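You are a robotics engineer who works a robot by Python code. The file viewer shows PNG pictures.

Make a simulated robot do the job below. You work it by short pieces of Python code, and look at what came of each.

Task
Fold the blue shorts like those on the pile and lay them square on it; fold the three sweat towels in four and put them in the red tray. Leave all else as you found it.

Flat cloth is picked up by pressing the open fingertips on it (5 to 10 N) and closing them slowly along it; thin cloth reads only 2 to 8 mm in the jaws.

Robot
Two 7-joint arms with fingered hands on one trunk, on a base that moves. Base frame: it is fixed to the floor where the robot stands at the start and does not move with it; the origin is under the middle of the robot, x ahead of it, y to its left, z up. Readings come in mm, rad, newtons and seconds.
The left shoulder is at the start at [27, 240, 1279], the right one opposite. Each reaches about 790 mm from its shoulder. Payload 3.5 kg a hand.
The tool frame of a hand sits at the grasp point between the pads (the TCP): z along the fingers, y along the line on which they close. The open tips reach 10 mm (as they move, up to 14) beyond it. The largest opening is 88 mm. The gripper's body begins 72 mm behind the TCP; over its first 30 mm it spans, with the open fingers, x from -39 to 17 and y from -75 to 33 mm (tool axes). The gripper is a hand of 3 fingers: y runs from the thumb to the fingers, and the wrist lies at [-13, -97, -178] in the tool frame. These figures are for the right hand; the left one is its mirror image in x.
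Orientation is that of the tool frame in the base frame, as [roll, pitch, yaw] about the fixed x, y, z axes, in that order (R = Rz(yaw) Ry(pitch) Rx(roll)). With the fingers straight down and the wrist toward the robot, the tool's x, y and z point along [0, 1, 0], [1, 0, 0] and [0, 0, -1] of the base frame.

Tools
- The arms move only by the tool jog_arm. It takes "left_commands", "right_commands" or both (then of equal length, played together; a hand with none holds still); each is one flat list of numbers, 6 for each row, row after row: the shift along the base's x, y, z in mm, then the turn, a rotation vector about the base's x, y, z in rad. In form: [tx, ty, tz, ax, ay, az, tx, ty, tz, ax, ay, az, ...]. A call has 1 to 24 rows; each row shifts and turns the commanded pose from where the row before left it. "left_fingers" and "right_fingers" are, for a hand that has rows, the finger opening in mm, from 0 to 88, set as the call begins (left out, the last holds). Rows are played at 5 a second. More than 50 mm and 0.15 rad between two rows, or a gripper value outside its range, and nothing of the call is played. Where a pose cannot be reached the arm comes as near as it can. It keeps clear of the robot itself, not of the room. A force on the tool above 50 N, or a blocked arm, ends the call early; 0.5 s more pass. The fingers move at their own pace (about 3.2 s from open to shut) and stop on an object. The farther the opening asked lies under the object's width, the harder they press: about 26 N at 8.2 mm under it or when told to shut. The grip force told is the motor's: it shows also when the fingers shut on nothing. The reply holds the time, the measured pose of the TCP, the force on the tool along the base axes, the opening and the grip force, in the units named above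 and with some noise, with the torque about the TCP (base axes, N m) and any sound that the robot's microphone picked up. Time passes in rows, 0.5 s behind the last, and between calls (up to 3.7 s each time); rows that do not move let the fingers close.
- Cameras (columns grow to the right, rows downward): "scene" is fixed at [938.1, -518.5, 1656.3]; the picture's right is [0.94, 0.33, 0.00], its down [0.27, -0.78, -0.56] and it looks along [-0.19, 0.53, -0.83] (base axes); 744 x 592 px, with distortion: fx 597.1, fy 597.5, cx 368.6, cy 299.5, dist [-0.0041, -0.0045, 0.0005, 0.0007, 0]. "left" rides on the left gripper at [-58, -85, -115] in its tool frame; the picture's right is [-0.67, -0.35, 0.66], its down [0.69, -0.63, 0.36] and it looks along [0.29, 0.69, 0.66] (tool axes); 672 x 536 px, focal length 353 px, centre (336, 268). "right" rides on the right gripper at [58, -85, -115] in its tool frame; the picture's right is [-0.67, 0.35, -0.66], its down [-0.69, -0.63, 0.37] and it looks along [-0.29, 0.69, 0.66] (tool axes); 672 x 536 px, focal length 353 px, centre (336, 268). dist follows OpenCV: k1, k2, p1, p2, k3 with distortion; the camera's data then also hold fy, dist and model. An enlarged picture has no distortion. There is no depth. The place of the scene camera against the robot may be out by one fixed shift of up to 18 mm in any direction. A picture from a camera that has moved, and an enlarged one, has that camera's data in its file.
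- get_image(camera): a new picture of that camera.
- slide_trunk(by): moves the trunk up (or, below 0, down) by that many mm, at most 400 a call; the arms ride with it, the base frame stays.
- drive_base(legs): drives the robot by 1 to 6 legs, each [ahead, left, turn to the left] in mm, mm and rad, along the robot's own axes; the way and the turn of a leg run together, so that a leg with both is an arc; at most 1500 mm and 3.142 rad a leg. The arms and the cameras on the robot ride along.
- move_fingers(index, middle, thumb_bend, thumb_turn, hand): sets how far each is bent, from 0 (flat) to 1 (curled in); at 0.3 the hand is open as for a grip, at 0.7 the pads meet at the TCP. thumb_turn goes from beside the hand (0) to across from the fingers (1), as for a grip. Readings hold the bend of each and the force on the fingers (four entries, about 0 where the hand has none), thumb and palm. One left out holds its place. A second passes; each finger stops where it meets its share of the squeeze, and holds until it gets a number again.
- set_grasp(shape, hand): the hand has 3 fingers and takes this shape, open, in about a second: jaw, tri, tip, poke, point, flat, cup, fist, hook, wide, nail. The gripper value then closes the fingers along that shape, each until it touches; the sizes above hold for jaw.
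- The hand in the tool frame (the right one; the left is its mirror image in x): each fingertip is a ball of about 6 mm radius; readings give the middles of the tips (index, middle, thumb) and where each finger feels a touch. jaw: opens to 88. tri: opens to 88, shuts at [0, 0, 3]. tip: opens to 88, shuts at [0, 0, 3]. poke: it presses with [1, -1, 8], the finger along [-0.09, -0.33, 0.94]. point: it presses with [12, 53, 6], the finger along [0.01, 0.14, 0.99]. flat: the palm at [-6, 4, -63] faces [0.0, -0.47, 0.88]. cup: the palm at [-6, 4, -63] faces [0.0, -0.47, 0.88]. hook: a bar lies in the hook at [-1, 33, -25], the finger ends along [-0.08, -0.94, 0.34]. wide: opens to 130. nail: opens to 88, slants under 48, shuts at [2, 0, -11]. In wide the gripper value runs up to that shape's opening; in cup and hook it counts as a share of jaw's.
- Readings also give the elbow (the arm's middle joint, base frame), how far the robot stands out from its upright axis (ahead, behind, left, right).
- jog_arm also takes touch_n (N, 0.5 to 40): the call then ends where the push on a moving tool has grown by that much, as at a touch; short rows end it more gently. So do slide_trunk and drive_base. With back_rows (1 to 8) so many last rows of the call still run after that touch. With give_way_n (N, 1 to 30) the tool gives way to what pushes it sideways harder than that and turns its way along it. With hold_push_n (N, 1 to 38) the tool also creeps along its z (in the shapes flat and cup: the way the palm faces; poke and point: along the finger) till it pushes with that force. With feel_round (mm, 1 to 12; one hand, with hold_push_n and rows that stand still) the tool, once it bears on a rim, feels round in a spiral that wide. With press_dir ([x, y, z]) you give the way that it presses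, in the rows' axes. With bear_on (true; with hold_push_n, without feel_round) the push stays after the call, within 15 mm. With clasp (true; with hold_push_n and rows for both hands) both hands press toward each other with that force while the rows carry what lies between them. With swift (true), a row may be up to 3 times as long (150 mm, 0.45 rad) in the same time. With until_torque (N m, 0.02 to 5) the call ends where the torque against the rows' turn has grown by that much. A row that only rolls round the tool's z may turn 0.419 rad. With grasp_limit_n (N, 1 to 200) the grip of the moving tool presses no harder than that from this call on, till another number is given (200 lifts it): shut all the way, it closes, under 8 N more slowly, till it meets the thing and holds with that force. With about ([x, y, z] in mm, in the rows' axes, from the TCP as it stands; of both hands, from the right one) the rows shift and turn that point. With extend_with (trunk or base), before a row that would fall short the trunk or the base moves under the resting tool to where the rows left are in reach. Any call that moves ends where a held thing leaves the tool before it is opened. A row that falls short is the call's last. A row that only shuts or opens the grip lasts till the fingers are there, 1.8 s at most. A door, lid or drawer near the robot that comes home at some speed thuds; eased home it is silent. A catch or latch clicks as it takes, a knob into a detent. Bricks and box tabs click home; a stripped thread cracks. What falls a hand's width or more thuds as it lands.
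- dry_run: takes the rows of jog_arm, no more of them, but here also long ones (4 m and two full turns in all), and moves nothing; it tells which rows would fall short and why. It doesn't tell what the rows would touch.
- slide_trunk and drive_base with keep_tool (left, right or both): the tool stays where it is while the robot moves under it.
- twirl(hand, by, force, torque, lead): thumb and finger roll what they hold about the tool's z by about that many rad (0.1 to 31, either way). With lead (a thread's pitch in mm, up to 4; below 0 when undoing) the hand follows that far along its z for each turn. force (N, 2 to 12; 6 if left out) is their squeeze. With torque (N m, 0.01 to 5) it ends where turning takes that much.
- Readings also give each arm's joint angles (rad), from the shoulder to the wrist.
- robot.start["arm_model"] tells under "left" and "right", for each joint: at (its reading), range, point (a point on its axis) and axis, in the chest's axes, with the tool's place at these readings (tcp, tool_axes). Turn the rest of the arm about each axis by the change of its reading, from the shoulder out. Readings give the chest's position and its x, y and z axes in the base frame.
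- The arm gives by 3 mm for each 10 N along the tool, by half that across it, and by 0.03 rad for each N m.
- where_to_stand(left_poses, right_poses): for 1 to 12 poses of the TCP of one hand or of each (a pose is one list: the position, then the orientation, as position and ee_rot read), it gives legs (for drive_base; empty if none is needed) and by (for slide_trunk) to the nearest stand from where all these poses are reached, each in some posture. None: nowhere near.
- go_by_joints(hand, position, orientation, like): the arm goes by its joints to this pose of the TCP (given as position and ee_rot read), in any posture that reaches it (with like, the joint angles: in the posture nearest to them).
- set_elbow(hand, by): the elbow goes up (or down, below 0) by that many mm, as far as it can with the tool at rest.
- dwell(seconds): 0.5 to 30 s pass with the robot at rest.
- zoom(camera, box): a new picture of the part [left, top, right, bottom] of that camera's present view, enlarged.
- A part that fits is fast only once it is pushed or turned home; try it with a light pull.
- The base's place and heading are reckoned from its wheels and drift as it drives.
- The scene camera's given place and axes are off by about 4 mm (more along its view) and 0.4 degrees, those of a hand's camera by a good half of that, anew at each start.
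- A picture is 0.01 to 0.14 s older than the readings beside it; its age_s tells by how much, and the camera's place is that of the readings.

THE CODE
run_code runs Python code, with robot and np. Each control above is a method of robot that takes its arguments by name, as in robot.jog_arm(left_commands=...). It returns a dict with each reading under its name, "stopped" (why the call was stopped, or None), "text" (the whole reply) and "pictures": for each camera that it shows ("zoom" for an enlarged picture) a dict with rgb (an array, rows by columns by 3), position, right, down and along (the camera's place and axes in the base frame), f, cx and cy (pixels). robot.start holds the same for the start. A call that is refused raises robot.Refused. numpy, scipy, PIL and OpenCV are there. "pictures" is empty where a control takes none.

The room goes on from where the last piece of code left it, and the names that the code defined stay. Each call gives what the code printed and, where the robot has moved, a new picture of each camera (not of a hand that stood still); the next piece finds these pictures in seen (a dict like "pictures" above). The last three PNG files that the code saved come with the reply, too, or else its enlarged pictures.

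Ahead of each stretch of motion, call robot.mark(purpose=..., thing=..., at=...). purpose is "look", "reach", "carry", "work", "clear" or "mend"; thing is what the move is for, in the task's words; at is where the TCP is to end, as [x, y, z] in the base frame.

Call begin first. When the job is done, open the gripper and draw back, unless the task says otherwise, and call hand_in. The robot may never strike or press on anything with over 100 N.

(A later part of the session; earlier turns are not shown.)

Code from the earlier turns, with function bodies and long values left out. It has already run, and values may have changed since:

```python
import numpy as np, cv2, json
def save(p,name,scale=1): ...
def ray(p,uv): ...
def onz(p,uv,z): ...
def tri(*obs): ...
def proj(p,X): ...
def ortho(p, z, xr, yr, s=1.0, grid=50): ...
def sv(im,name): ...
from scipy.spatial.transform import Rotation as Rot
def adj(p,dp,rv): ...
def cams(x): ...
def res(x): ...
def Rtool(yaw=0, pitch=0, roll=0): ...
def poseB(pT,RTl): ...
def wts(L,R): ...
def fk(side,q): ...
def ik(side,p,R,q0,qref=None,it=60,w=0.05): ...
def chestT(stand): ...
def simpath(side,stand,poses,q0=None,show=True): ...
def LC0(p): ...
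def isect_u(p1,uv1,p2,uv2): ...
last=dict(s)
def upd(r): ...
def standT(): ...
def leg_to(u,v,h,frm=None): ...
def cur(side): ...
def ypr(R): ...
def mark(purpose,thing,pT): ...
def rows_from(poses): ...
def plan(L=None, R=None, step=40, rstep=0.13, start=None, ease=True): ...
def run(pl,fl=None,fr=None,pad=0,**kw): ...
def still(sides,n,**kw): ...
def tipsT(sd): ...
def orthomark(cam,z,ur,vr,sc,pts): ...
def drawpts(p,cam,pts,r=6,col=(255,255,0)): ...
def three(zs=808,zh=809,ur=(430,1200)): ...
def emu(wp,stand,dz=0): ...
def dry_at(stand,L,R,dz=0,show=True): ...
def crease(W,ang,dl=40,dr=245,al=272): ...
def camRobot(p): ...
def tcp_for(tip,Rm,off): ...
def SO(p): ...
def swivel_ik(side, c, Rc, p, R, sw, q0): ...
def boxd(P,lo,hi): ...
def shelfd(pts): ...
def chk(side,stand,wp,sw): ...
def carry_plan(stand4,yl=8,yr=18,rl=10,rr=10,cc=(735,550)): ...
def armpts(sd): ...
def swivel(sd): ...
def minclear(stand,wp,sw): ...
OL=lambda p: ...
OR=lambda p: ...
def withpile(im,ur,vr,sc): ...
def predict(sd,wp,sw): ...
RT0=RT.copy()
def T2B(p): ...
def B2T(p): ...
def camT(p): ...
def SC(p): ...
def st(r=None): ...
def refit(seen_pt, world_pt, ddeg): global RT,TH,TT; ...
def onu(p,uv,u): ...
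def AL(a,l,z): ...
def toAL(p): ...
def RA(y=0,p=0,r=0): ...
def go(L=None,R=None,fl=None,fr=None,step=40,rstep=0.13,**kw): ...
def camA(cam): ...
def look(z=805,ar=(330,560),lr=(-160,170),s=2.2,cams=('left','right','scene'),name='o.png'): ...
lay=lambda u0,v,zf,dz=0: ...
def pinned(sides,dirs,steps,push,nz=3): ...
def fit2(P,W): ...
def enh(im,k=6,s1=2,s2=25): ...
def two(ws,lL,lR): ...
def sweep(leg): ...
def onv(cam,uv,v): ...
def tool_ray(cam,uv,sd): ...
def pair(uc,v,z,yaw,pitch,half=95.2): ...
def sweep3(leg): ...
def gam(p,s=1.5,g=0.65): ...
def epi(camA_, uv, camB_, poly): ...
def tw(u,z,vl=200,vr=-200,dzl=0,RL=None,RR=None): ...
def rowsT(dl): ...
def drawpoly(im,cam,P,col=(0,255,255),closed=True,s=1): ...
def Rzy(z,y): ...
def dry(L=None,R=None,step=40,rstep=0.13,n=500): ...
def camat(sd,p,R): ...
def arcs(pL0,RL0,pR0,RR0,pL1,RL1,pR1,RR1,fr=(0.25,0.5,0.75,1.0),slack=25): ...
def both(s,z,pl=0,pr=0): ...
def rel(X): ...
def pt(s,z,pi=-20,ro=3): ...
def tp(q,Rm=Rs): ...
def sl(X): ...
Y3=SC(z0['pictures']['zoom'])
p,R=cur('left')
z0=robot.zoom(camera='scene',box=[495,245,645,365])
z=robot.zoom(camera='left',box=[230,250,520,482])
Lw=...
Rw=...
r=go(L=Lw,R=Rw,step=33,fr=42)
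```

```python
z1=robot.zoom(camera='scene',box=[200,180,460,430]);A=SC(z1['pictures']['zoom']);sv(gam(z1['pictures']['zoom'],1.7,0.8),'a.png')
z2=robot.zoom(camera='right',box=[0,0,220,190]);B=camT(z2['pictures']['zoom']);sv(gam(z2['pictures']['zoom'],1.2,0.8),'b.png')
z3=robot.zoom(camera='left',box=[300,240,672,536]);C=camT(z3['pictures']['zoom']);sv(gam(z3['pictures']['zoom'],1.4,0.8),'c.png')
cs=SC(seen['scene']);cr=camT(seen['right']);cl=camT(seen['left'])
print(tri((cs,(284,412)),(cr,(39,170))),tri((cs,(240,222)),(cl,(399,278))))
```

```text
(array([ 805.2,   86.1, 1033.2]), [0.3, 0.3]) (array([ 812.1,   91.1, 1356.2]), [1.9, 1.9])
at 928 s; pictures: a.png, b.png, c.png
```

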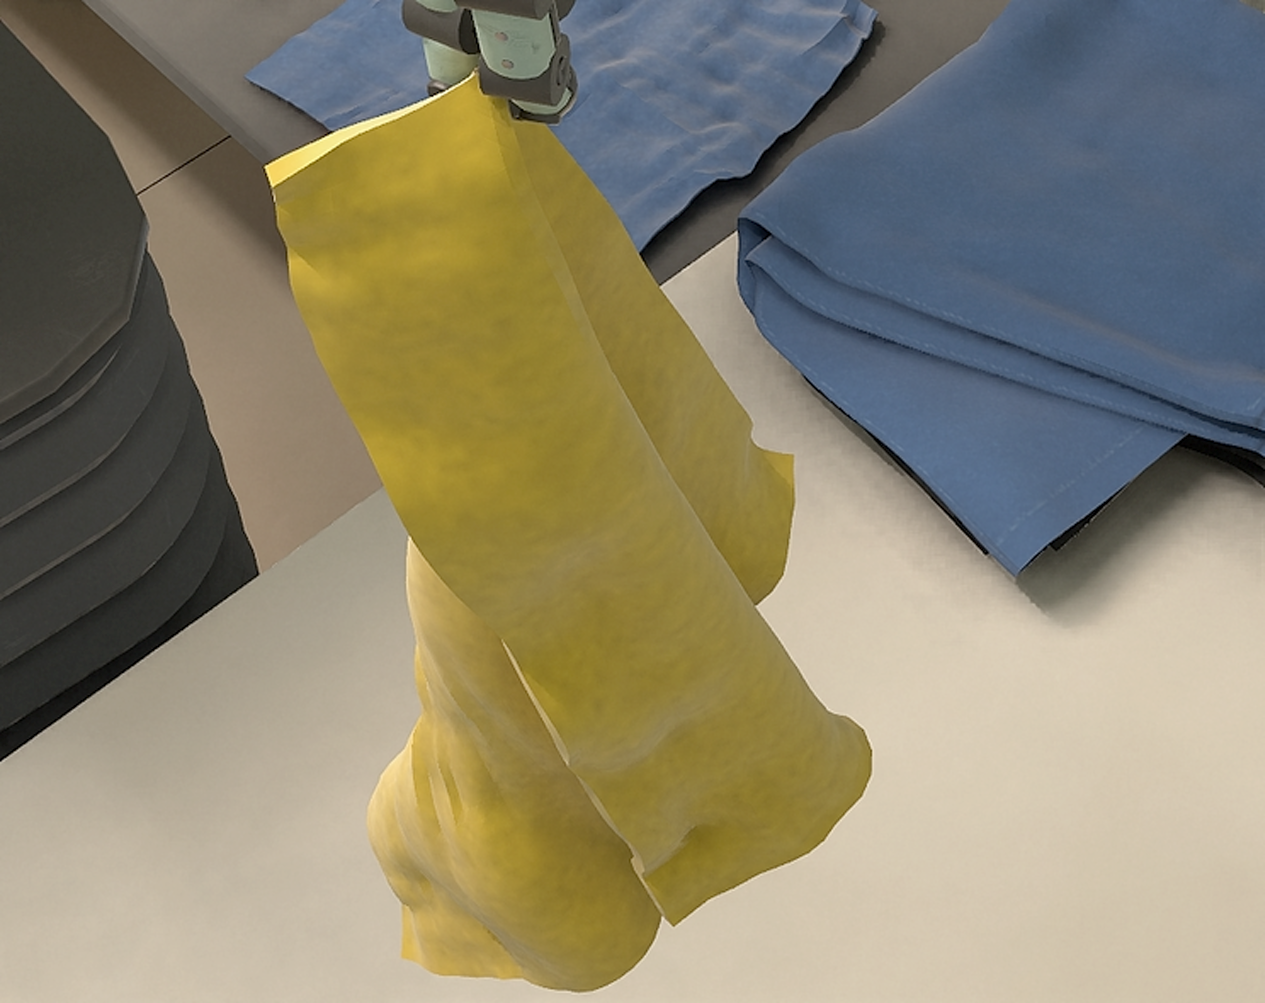

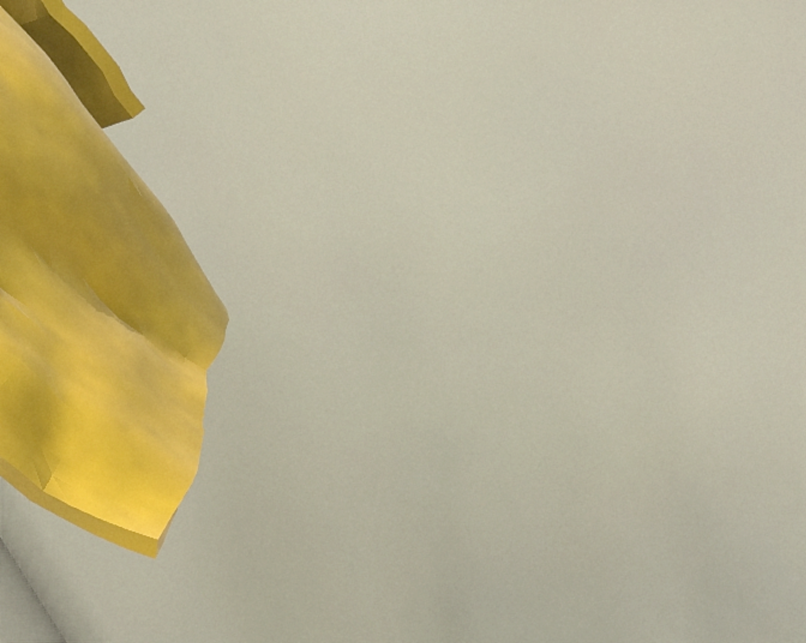

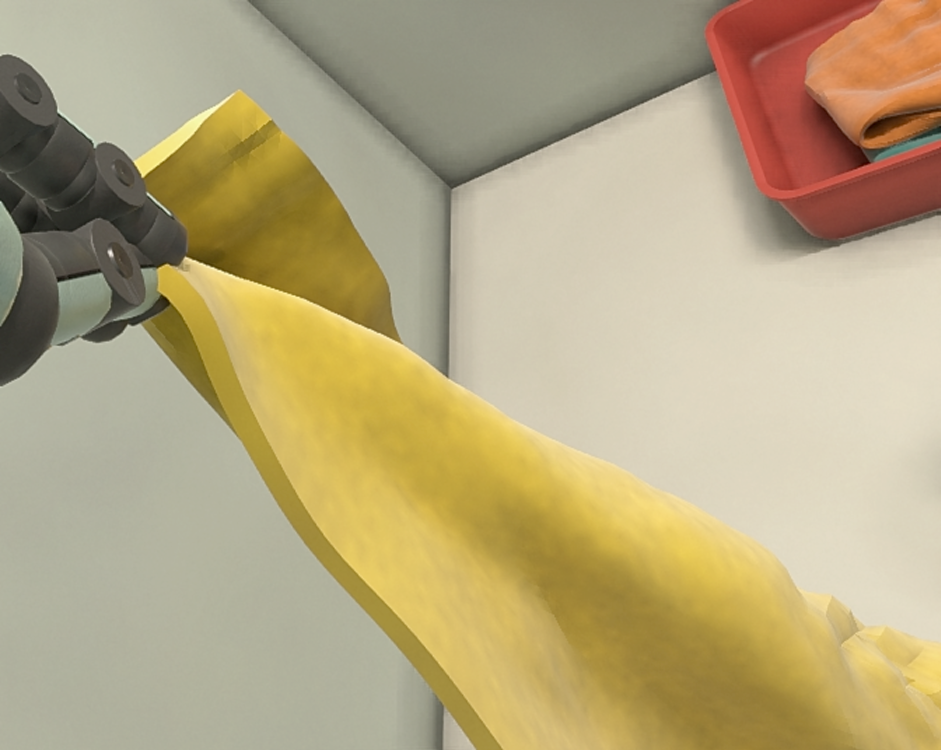

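```python
ka=1.7;p,R=cur('left')
c1=tri((A,(403/ka,958/ka)),(B,(155/1.2,553/1.2)));c2=tri((A,(673/ka,925/ka)),(B,(143/1.2,109/1.2)));c0=tri((A,(266/ka,168/ka)),(C,(238/1.4,90/1.4)))
print(c0,c1,c2);print([round(np.linalg.norm(c[0]-p)) for c in (c0,c1,c2)],'P-c2',np.linalg.norm(c0[0]-c2[0]).round())
o,d=ray(A,(793/ka,457/ka))
for t in range(450,800,40): X=o+t*d;print(X.round(),round(np.linalg.norm(X-p)),round(np.linalg.norm(X-c1[0])),proj(cl,X).round())
```

```text
(array([ 813.4,   89.7, 1358.4]), [2.0, 2.0]) (array([ 802.7,   72.1, 1035.4]), [1.7, 1.7]) (array([ 879.2,  109.9, 1120.4]), [0.1, 0.1])
[40, 332, 247] P-c2 248.0
[ 888.  141. 1299.] 88 286 [359. 460.]
[ 872.  157. 1267.] 109 256 [419. 521.]
[ 855.  173. 1234.] 139 229 [490. 593.]
[ 839.  189. 1201.] 173 206 [575. 679.]
[ 822.  205. 1168.] 209 189 [679. 785.]
[ 806.  221. 1136.] 246 179 [810. 917.]
[ 789.  237. 1103.] 284 179 [ 978. 1089.]
[ 773.  253. 1070.] 323 186 [1203. 1318.]
[ 756.  269. 1037.] 362 202 [1521. 1640.]
at 928 s; pictures: none, as the robot has not moved
```

```python
RRg=Rtool(0,0,75)
mark('reach','yellow sweat towel',(878,128,1138))
r=go(R=[((800,-50,1060),Rtool(-5,5,70)),((872,45,1150),RRg)],step=32)
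z1=robot.zoom(camera='scene',box=[250,300,430,444]);A=SC(z1['pictures']['zoom']);sv(gam(z1['pictures']['zoom'],1.4,0.8),'a.png')
z2=robot.zoom(camera='right',box=[0,180,380,480]);B=camT(z2['pictures']['zoom']);sv(gam(z2['pictures']['zoom'],1.5,0.8),'b.png')
```

```text
stopped: None t 931.4
stand [321.5  60.8  -3.4] chest z 1212.5
left [ 828.2  126.8 1361.9] [-65.2  30.1   0.3] F [-1.7 -0.7  0. ] gap 0.0 grip 26.4 elb [ 609.  480. 1320.] q [ 1.68  1.2  -0.85  1.64  2.34 -1.08  0.15]
right [ 872.1   46.4 1150. ] [-0.1  0.1 74.7] F [ 0.1 -1.8  3. ] gap 41.2 grip 0.0 elb [ 573. -246. 1016.] q [ 0.8   0.32 -0.24  1.76  1.3  -1.14  1.44]
at 932 s; pictures: scene, right, a.png, b.png
```

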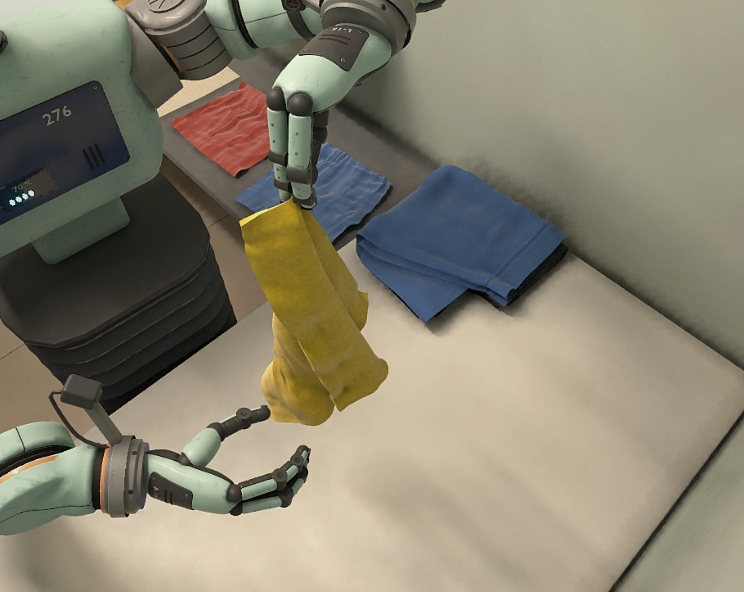

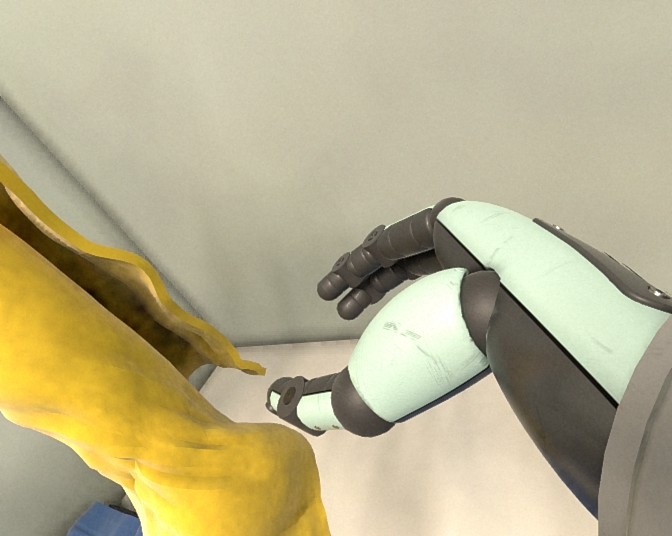

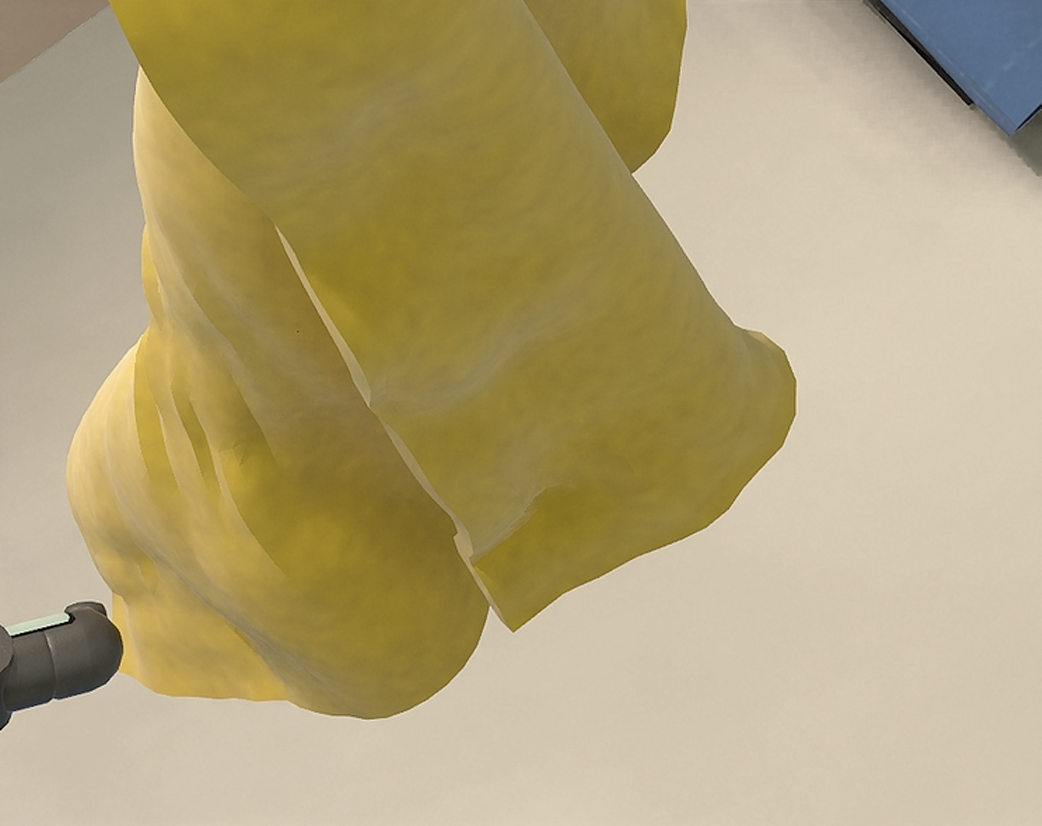

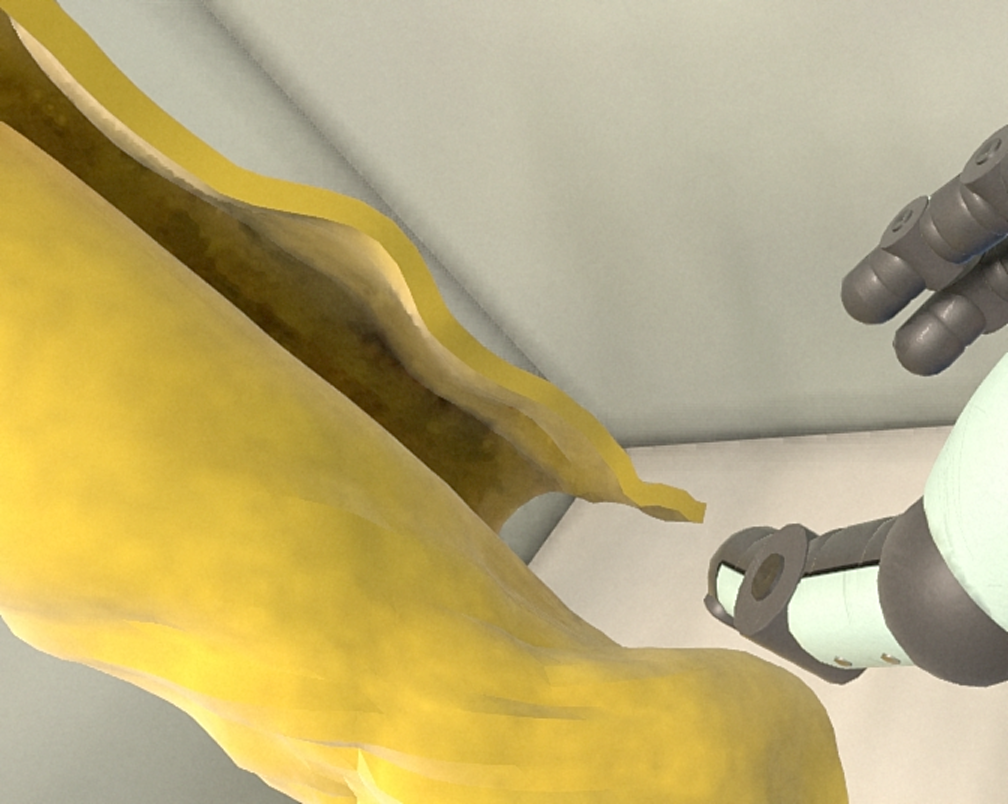

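```python
ka=1.4;kb=1.5
print('corner',tri((A,(513/ka,630/ka)),(B,(703/kb,512/kb))))
print('kink',tri((A,(463/ka,543/ka)),(B,(632/kb,483/kb))))
print('kink2',tri((A,(372/ka,403/ka)),(B,(378/kb,225/kb))))
bot=np.array([(513,631),(560,597),(620,568),(710,527),(760,470),(795,415),(785,350)])/ka
for px in [(660,519),(620,503),(570,495),(535,497),(505,525)]:
    X,e=epi(B,(px[0]/kb,px[1]/kb),A,bot);print('bottom',X.round(),round(e,1))
rid=np.array([(380,718),(440,695),(480,645),(490,605),(460,550)])/ka
for px in [(700,650),(780,668),(825,720)]:
    X,e=epi(B,(px[0]/kb,px[1]/kb),A,rid);print('ridge',X.round(),round(e,1))
for i in range(3):
    g=robot.get_image(camera='scene')['pictures']['scene']['rgb'][300:440,250:420].astype(int);m=(g[...,0]-g[...,2]>60);ys,xs=np.nonzero(m);print(xs.mean().round(2),ys.mean().round(2))
```

```text
corner (array([ 877.4,  109.6, 1118.5]), [0.4, 0.4])
kink (array([ 868.1,  107.7, 1139.6]), [1.3, 1.3])
kink2 (array([ 864.5,   96.6, 1208.6]), [2.9, 2.9])
bottom [ 878.  127. 1115.] 0.4
bottom [ 884.  147. 1114.] 0.4
bottom [ 884.  163. 1118.] 0.3
bottom [ 882.  173. 1120.] 0.5
bottom [ 874.  180. 1119.] 0.4
ridge [ 860.  118. 1094.] 0.4
ridge [ 864.  104. 1082.] 0.4
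ridge [ 857.   93. 1073.] 0.4
68.65 59.74
68.63 59.76
68.65 59.73
at 932 s; pictures: none, as the robot has not moved
```

```python
RRg=Rtool(-10,0,82);GR=np.array([878,128,1137.])
mark('reach','yellow sweat towel',GR)
r=go(R=[(GR-40*RRg[:,2],RRg),(GR,RRg)],step=18,fr=34)
z2=robot.zoom(camera='right',box=[150,220,450,460]);sv(gam(z2['pictures']['zoom'],1.2,0.8),'c.png')
r=still(['right'],8,right_fingers=0,grasp_limit_n=200);st(r)
z1=robot.zoom(camera='scene',box=[250,300,430,444]);sv(gam(z1['pictures']['zoom'],1.3,0.8),'a.png')
z2=robot.zoom(camera='right',box=[150,220,450,460]);sv(gam(z2['pictures']['zoom'],1.3,0.8),'b.png')
```

```text
stopped: None t 934.2
stand [321.5  60.8  -3.4] chest z 1212.4
left [ 828.4  127.4 1361.8] [-65.2  30.2   0.3] F [-1.4  0.1  0.3] gap 0.0 grip 25.7 elb [ 609.  480. 1320.] q [ 1.68  1.2  -0.85  1.64  2.34 -1.08  0.15]
right [ 877.8  127.3 1137. ] [-9.9 -0.1 82. ] F [ 0.1 -1.8  2.3] gap 33.3 grip 0.1 elb [ 572. -203. 1004.] q [ 0.8   0.19 -0.47  1.74  0.71 -0.86  1.82]
stopped: None t 938.9
stand [321.5  60.8  -3.4] chest z 1212.4
left [ 828.4  127.3 1361.8] [-65.2  30.2   0.3] F [-1.3 -0.   0.3] gap 0.0 grip 26.2 elb [ 609.  480. 1320.] q [ 1.68  1.2  -0.85  1.64  2.34 -1.08  0.15]
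right [ 877.8  127.1 1137.1] [-9.9 -0.1 82. ] F [-0.1 -1.8  2.3] gap 0.0 grip 26.5 elb [ 572. -203. 1004.] q [ 0.8   0.19 -0.47  1.74  0.71 -0.86  1.82]
at 939 s; pictures: scene, right, c.png, a.png, b.png
```

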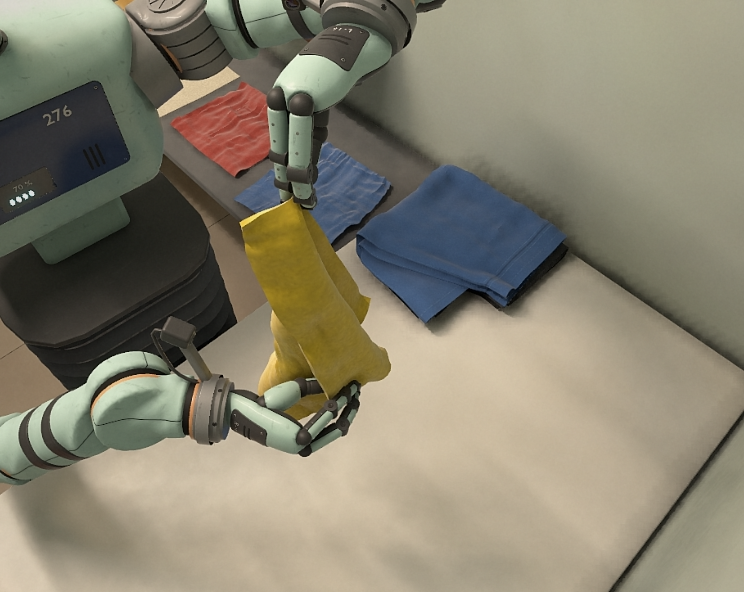

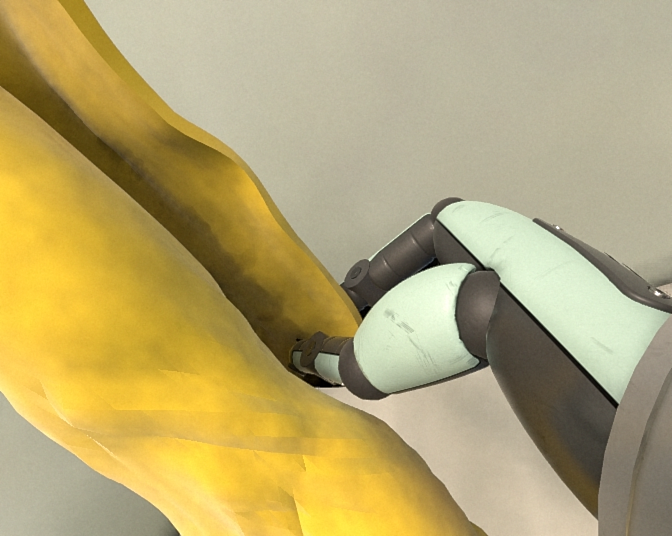

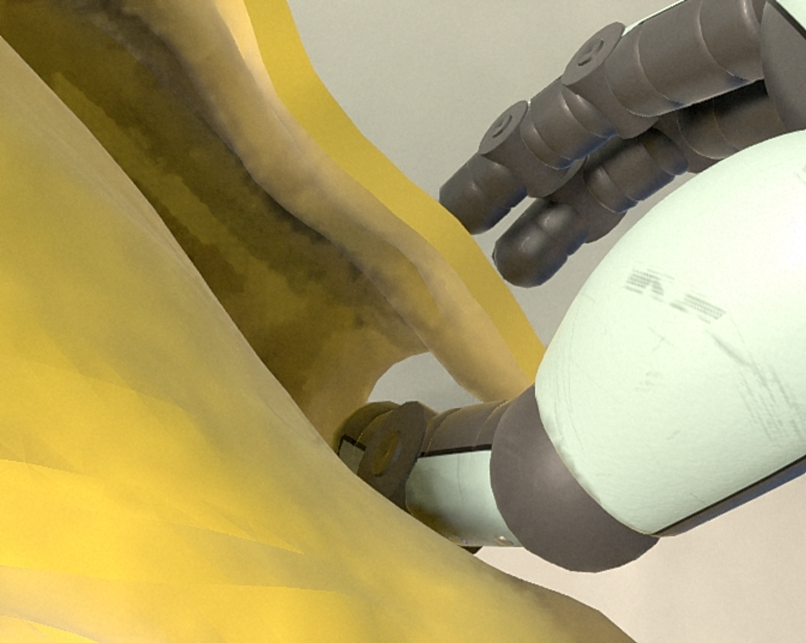

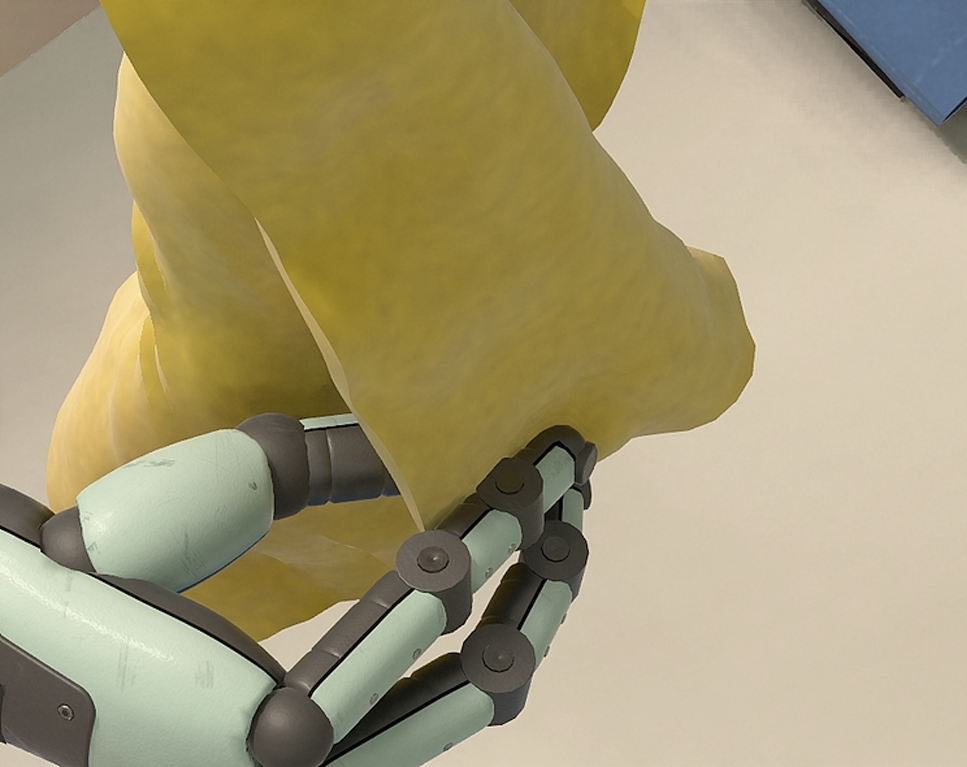

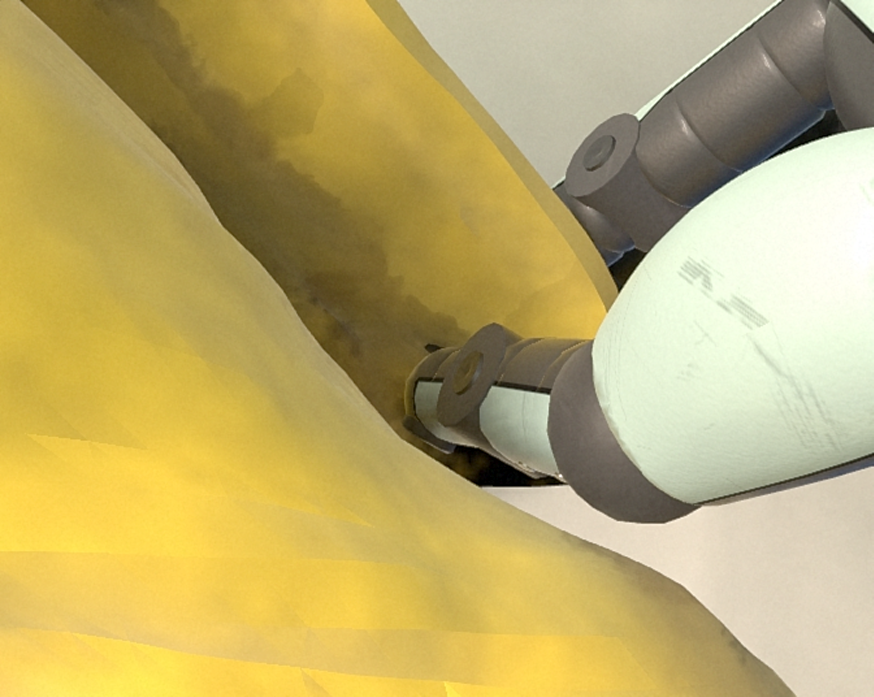

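```python
Rw=[((870,45,1170),Rtool(-5,5,55)),((848,-20,1230),Rtool(0,15,10))]
Lw=[((835,190,1300),Rtool(-65,32)),((845,172,1150),Rtool(-65,38))]
mark('work','yellow sweat towel',Rw[-1][0])
r=go(L=Lw,R=Rw,step=28)
if r is not None and not r['stopped']:
    r=still(['left'],6,left_fingers=42);st(r)
    mark('reach','yellow sweat towel',(845,60,1020))
    r=go(L=[((830,225,1140),Rtool(-35,28,-25)),((775,215,1045),Rtool(10,10,-62))],step=28)
```

```text
stopped: None t 942.2
stand [321.5  60.8  -3.4] chest z 1213.6
left [ 844.7  170.8 1150.3] [-65.1  38.   -0.1] F [-0.4 -0.2 -0.5] gap 0.0 grip 25.9 elb [ 566.  538. 1191.] q [ 0.97  1.26 -0.72  1.88  2.26 -0.58 -0.47]
right [ 848.6  -20.2 1230.7] [ 0.  14.9 10.3] F [-1.1  0.8  1. ] gap 0.0 grip 26.1 elb [ 635. -307. 1236.] q [ 1.47  0.77 -0.71  1.89  1.52 -1.96  1.84]
stopped: None t 944.9
stand [321.5  60.8  -3.4] chest z 1213.6
left [ 844.6  170.8 1150.3] [-65.3  38.   -0.1] F [-0.6 -0.2 -0.6] gap 42.6 grip 0.0 elb [ 566.  538. 1191.] q [ 0.97  1.26 -0.72  1.88  2.26 -0.58 -0.48]
right [ 848.5  -20.2 1230.7] [ 0.  14.9 10.3] F [-1.1  0.6  1.2] gap 0.0 grip 26.1 elb [ 635. -307. 1236.] q [ 1.47  0.77 -0.71  1.89  1.52 -1.96  1.84]
stopped: None t 948.7
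stand [321.5  60.8  -3.4] chest z 1213.6
left [ 774.9  215.  1044.9] [ 10.    9.7 -61.9] F [-0.5 -1.2  1.9] gap 42.0 grip 0.1 elb [ 522.  563. 1265.] q [ 1.32  1.56 -1.79  2.34  2.23  0.66  0.04]
right [ 848.5  -20.  1230.7] [ 0.  14.9 10.3] F [-0.   0.4  0.2] gap 0.0 grip 26.3 elb [ 635. -307. 1236.] q [ 1.47  0.77 -0.71  1.89  1.52 -1.96  1.83]
at 949 s; pictures: scene, right, left
```

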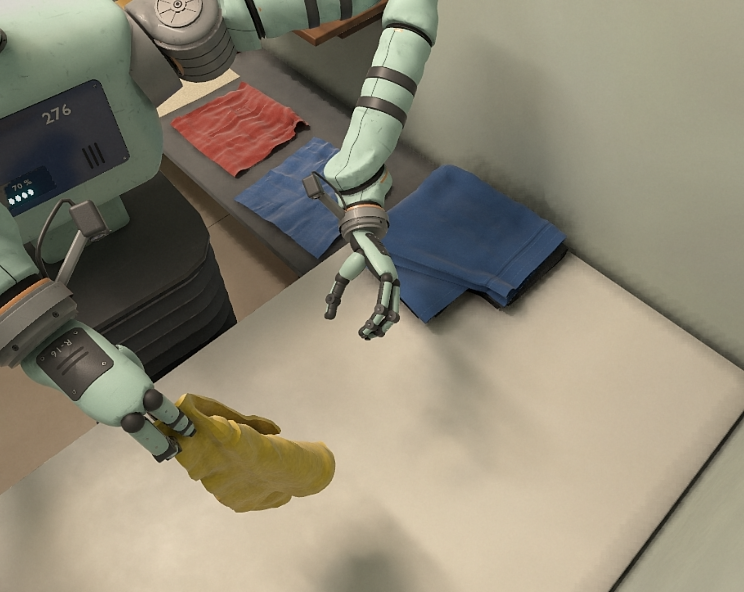

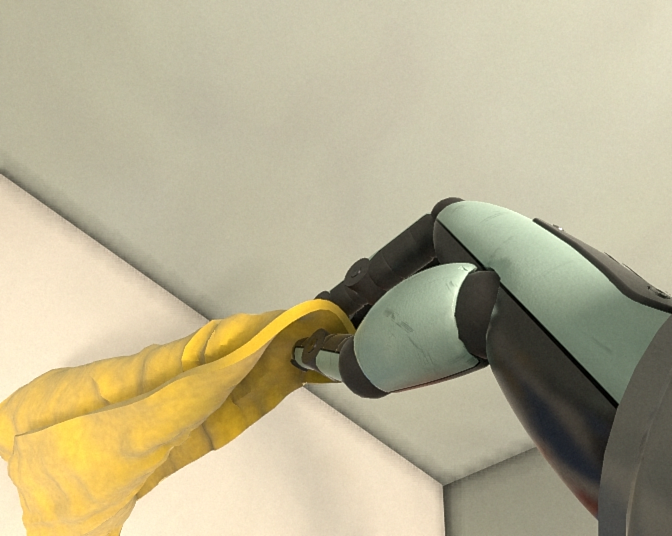

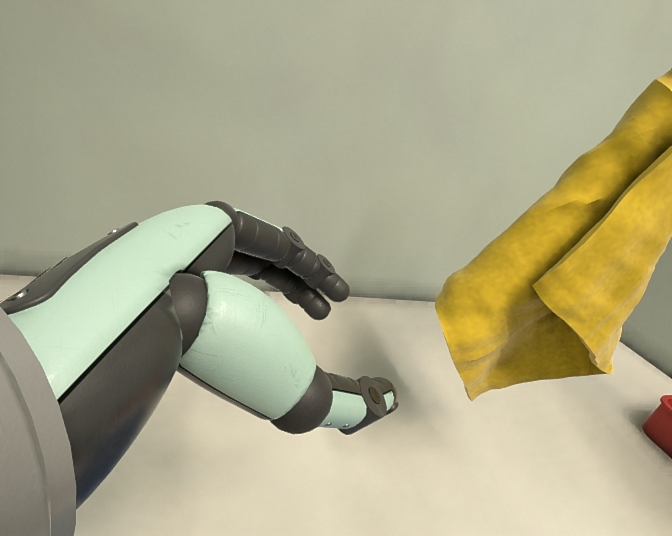

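```python
z1=robot.zoom(camera='scene',box=[160,380,350,532]);A=SC(z1['pictures']['zoom']);sv(gam(z1['pictures']['zoom'],1.4,0.7),'a.png')
z2=robot.zoom(camera='left',box=[420,130,672,420]);B=camT(z2['pictures']['zoom']);sv(gam(z2['pictures']['zoom'],1.6,0.8),'b.png')
z3=robot.zoom(camera='right',box=[0,280,330,536]);C=camT(z3['pictures']['zoom']);sv(gam(z3['pictures']['zoom'],1.4,0.9),'c.png')
cs=SC(seen['scene']);cr=camT(seen['right']);cl=camT(seen['left'])
print(tri((cl,(533,286)),(cr,(15,434))),tri((cl,(533,286)),(cs,(280,428))))
```

```text
(array([ 826.1,   70. , 1049.2]), [0.3, 0.3]) (array([1383.9, -307.4,  939.2]), [214.9, 214.9])
at 956 s; pictures: a.png, b.png, c.png
```

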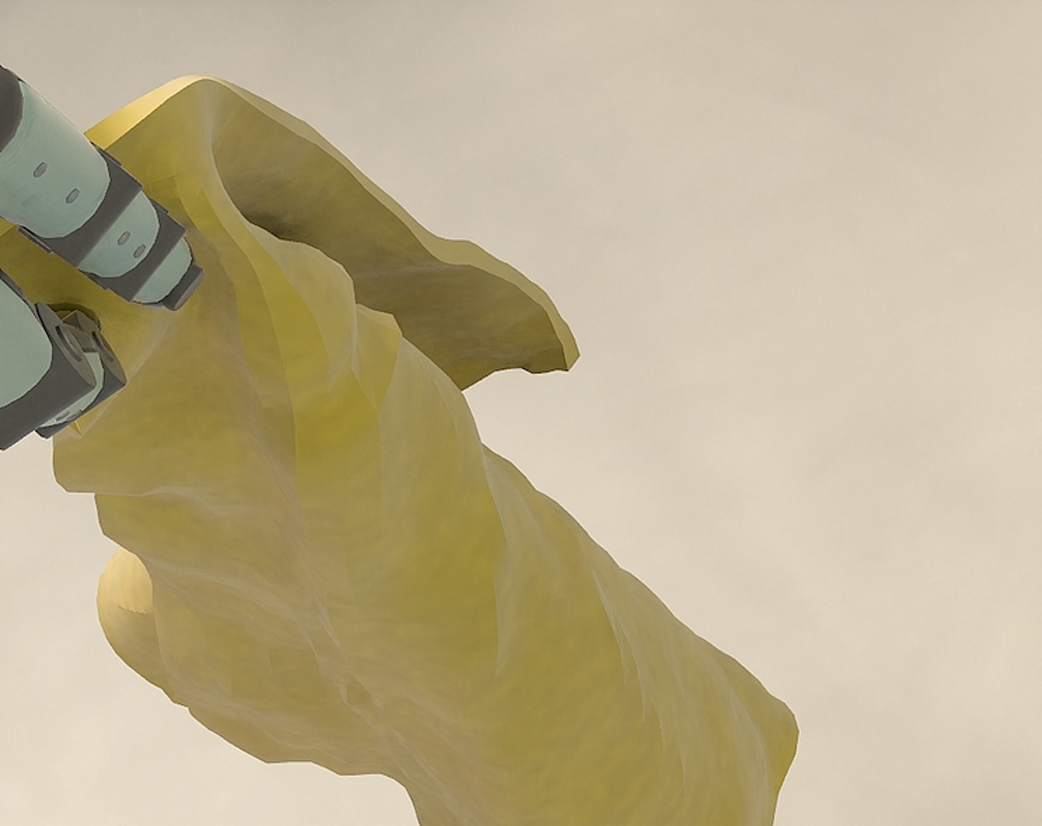

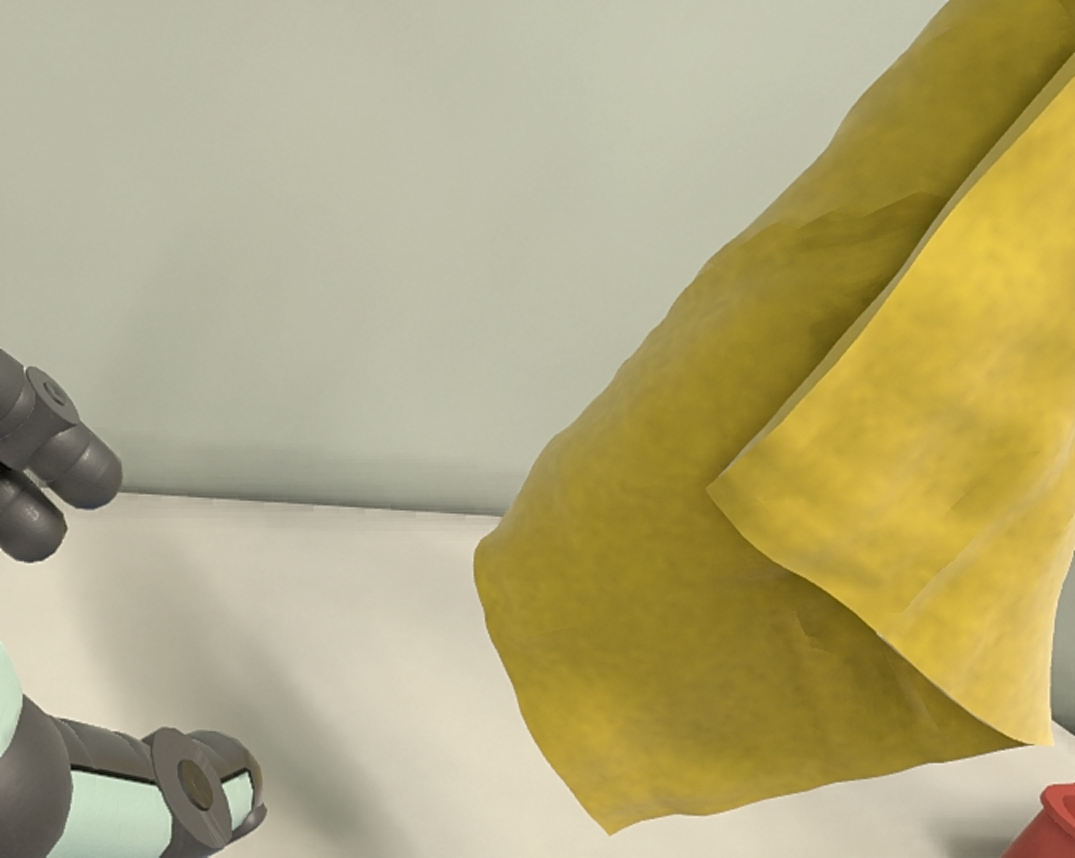

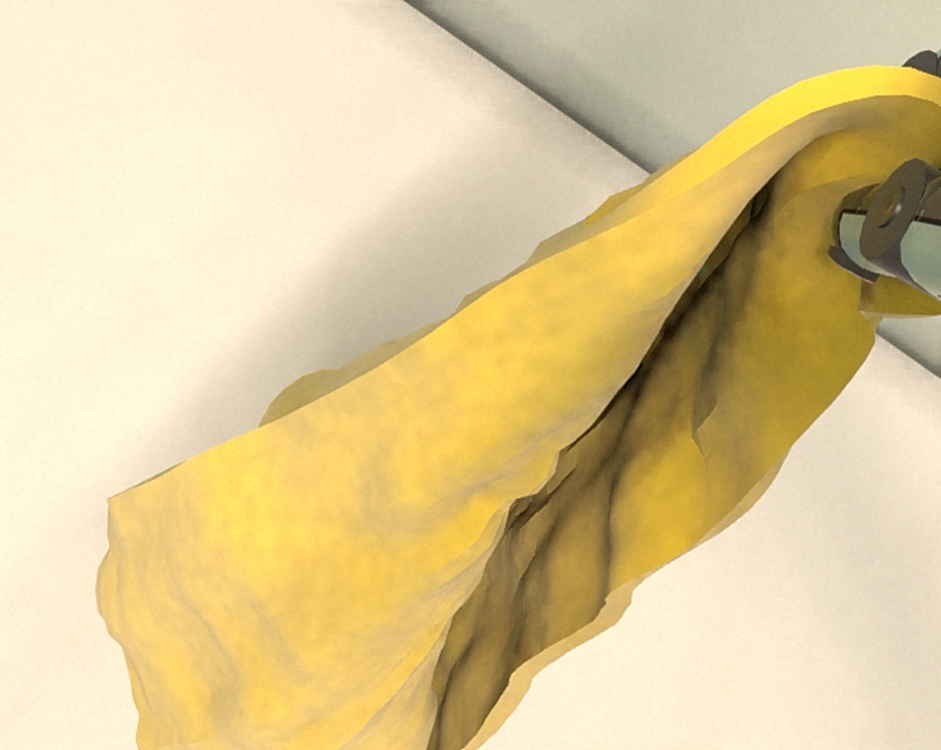

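```python
def cen():
    g=robot.get_image(camera='scene')['pictures']['scene']['rgb'][380:540,150:380].astype(int);m=(g[...,0]-g[...,2]>55);ys,xs=np.nonzero(m);return xs.mean().round(1),ys.mean().round(1)
print(cen())
z1=robot.zoom(camera='scene',box=[160,380,350,532]);A=SC(z1['pictures']['zoom']);sv(gam(z1['pictures']['zoom'],1.4,0.7),'a.png')
z2=robot.zoom(camera='left',box=[420,130,672,420]);B=camT(z2['pictures']['zoom']);sv(gam(z2['pictures']['zoom'],1.6,0.8),'b.png')
z3=robot.zoom(camera='right',box=[0,280,330,536]);C=camT(z3['pictures']['zoom']);sv(gam(z3['pictures']['zoom'],1.4,0.9),'c.png')
print(cen())
```

```text
(np.float64(81.3), np.float64(98.7))
(np.float64(81.4), np.float64(98.7))
at 957 s; pictures: a.png, b.png, c.png
```

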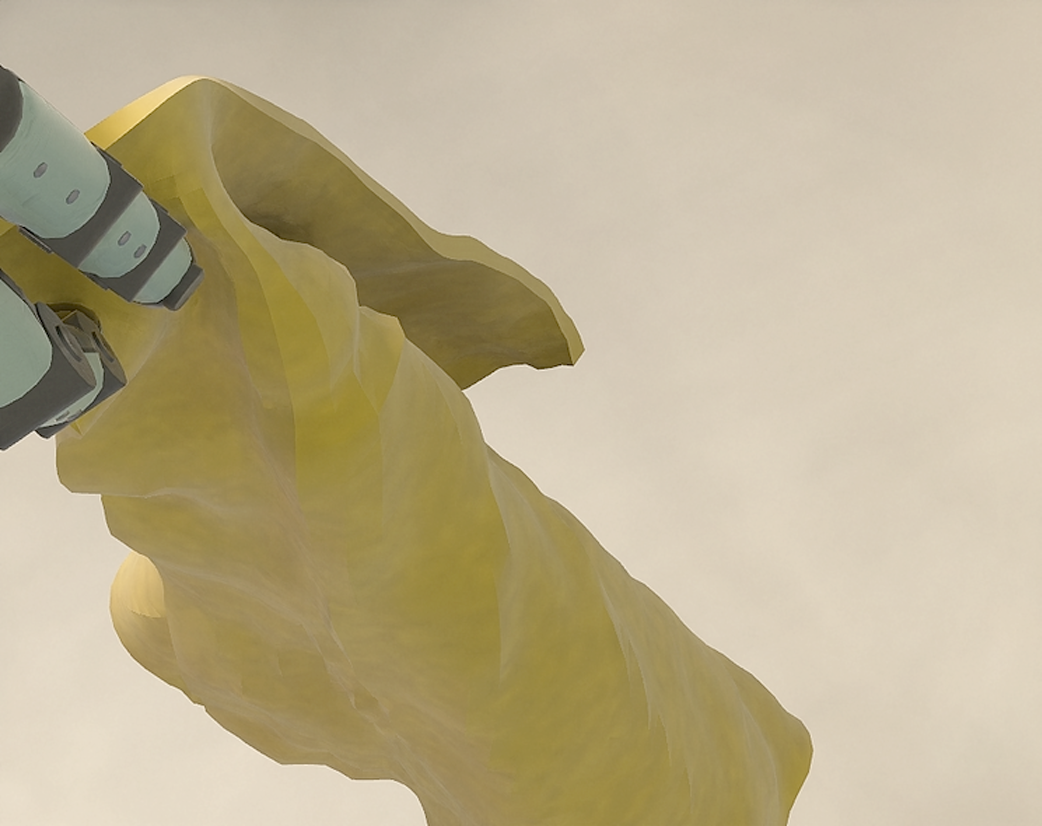

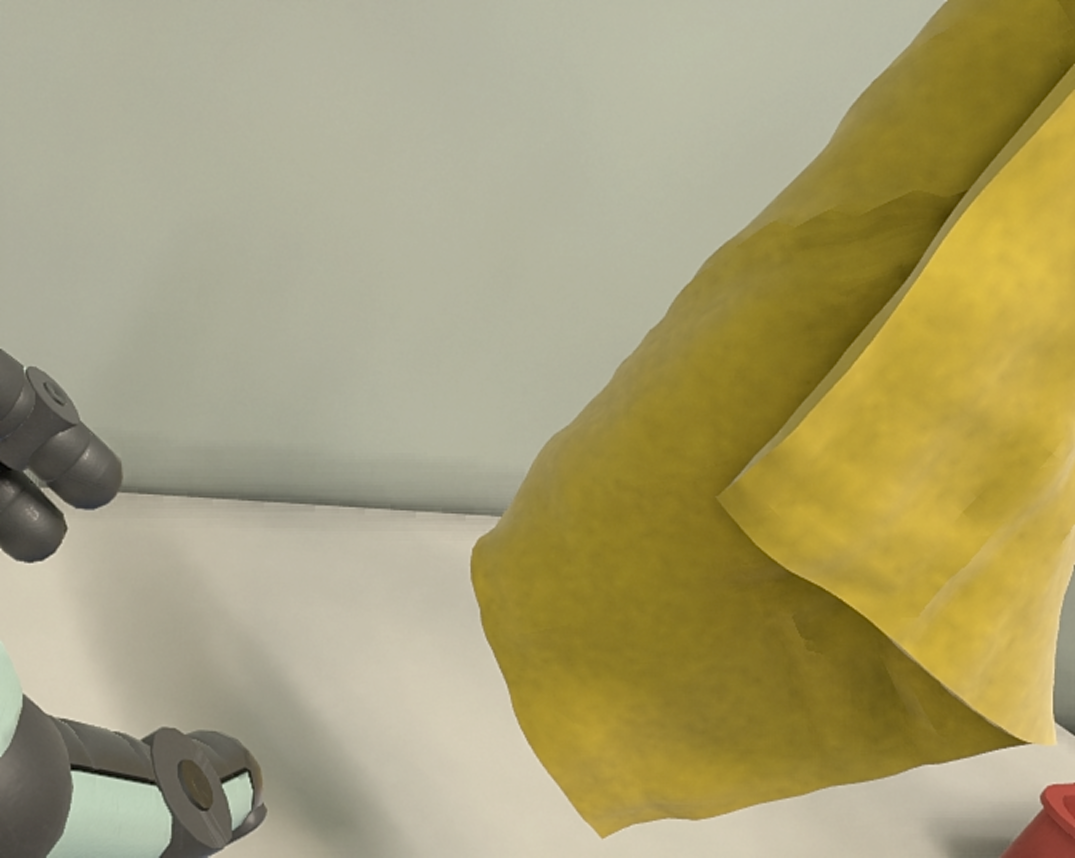

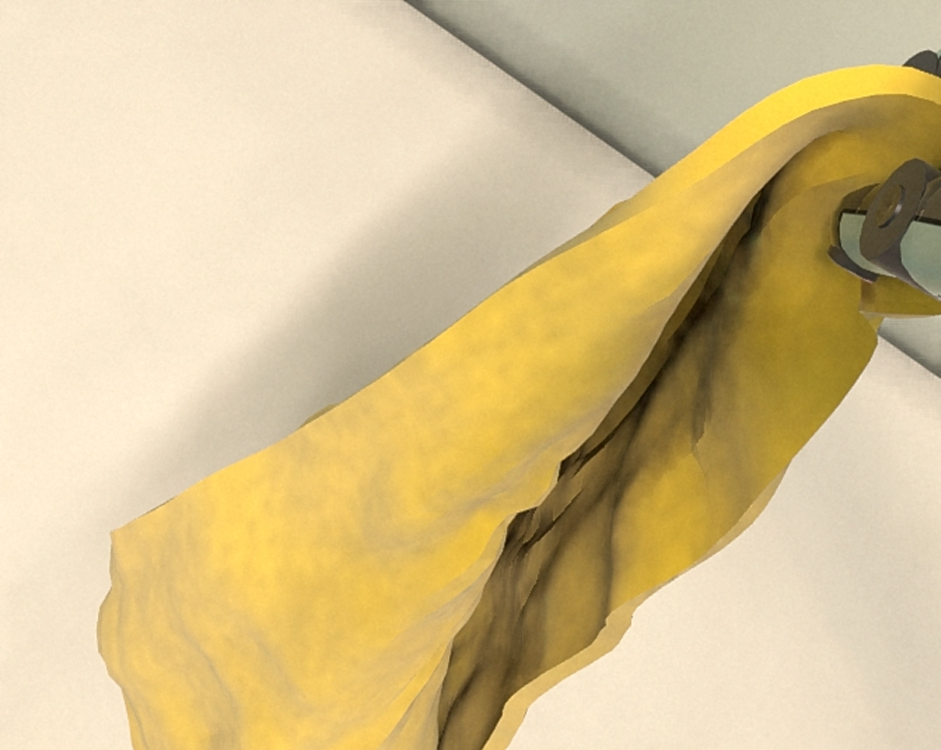

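```python
print('P',tri((A,(580/1.4,357/1.4)),(B,(718/1.6,497/1.6)),(C,(112/1.4,532/1.4))))
topA=np.array([(582,352),(565,315),(530,278),(470,240),(440,238),(380,190),(310,127),(205,77)])/1.4
botA=np.array([(576,364),(535,369),(525,365),(500,368),(462,389)])/1.4
for px in [(750,462),(800,410),(900,290)]:
    X,e=epi(B,(px[0]/1.6,px[1]/1.6),A,topA);print('top',X.round(),round(e,1))
botC=np.array([(112,532),(114,580),(100,620),(100,655),(118,690),(130,748)])/1.4
for px in [(745,533),(780,565),(830,595),(900,645)]:
    X,e=epi(B,(px[0]/1.6,px[1]/1.6),C,botC);X2,e2=epi(B,(px[0]/1.6,px[1]/1.6),A,botA);print('bot',X.round(),round(e,1),X2.round(),round(e2,1))
print(np.linalg.norm(tri((A,(580/1.4,357/1.4)),(B,(718/1.6,497/1.6)))[0]-cur('right')[0]))
```

```text
P (array([ 980.5,  -30.9, 1185. ]), [370.2, 202.0, 204.8])
top [ 944. -116.  991.] 2561.0
top [ 943. -125. 1016.] 2617.8
top [ 942. -137. 1069.] 2756.1
bot [ 819.   44. 1036.] 0.5 [ 930. -115.  966.] 2866.1
bot [ 811.   39. 1032.] 0.2 [ 916. -123.  961.] 2985.7
bot [ 805.   27. 1029.] 0.6 [ 899. -132.  959.] 3140.3
bot [ 794.   13. 1023.] 37.5 [ 876. -143.  955.] 3375.5
658.1094493415513
at 957 s; pictures: none, as the robot has not moved
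```

```python
raw=robot.zoom(camera='scene',box=[510,270,630,366])['pictures']['zoom']
Mraw=np.column_stack([raw[k] for k in('right','down','along')]);Mw=RT0@np.column_stack([Y3[k] for k in('right','down','along')])
U,_,Vt=np.linalg.svd(Mw@np.linalg.inv(Mraw));xs=np.r_[RT0@(Y3['position']+[0,0,3])-np.array(raw['position']),Rot.from_matrix(U@Vt).as_rotvec()];XS_KEEP=xs.copy();print(xs)
print(np.abs(SC(raw)['along']-Y3['along']).max(),SC(raw)['position'])
A=SC(z1['pictures']['zoom'])
Pc=tri((A,(580/1.4,357/1.4)),(B,(718/1.6,497/1.6)),(C,(112/1.4,532/1.4)));print('P',Pc,np.linalg.norm(Pc[0]-cur('right')[0]))
for px in [(750,462),(800,410),(900,290)]:
    X,e=epi(B,(px[0]/1.6,px[1]/1.6),A,topA);print('top',X.round(),round(e,1))
for px in [(745,533),(780,565),(830,595)]:
    X2,e2=epi(B,(px[0]/1.6,px[1]/1.6),A,botA);print('bot',X2.round(),round(e2,1))
```

```text
[ 2.32053182e+00 -7.97572304e-01  1.47632852e+01  5.55598531e-03
 -6.04591489e-04  4.59644365e-03]
0.0 [1073.59772703  -38.06134259 1668.06328524]
P (array([ 825.3,   48.1, 1040.4]), [3.0, 0.8, 2.8]) 203.46205639666914
top [ 825.   46. 1051.] 0.2
top [ 822.   44. 1067.] 0.2
top [ 821.   38. 1097.] 0.4
bot [ 821.   40. 1034.] 0.1
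bot [ 814.   35. 1031.] 0.4
bot [ 807.   24. 1027.] 9.3
at 957 s; pictures: 1272_zoom.png
```

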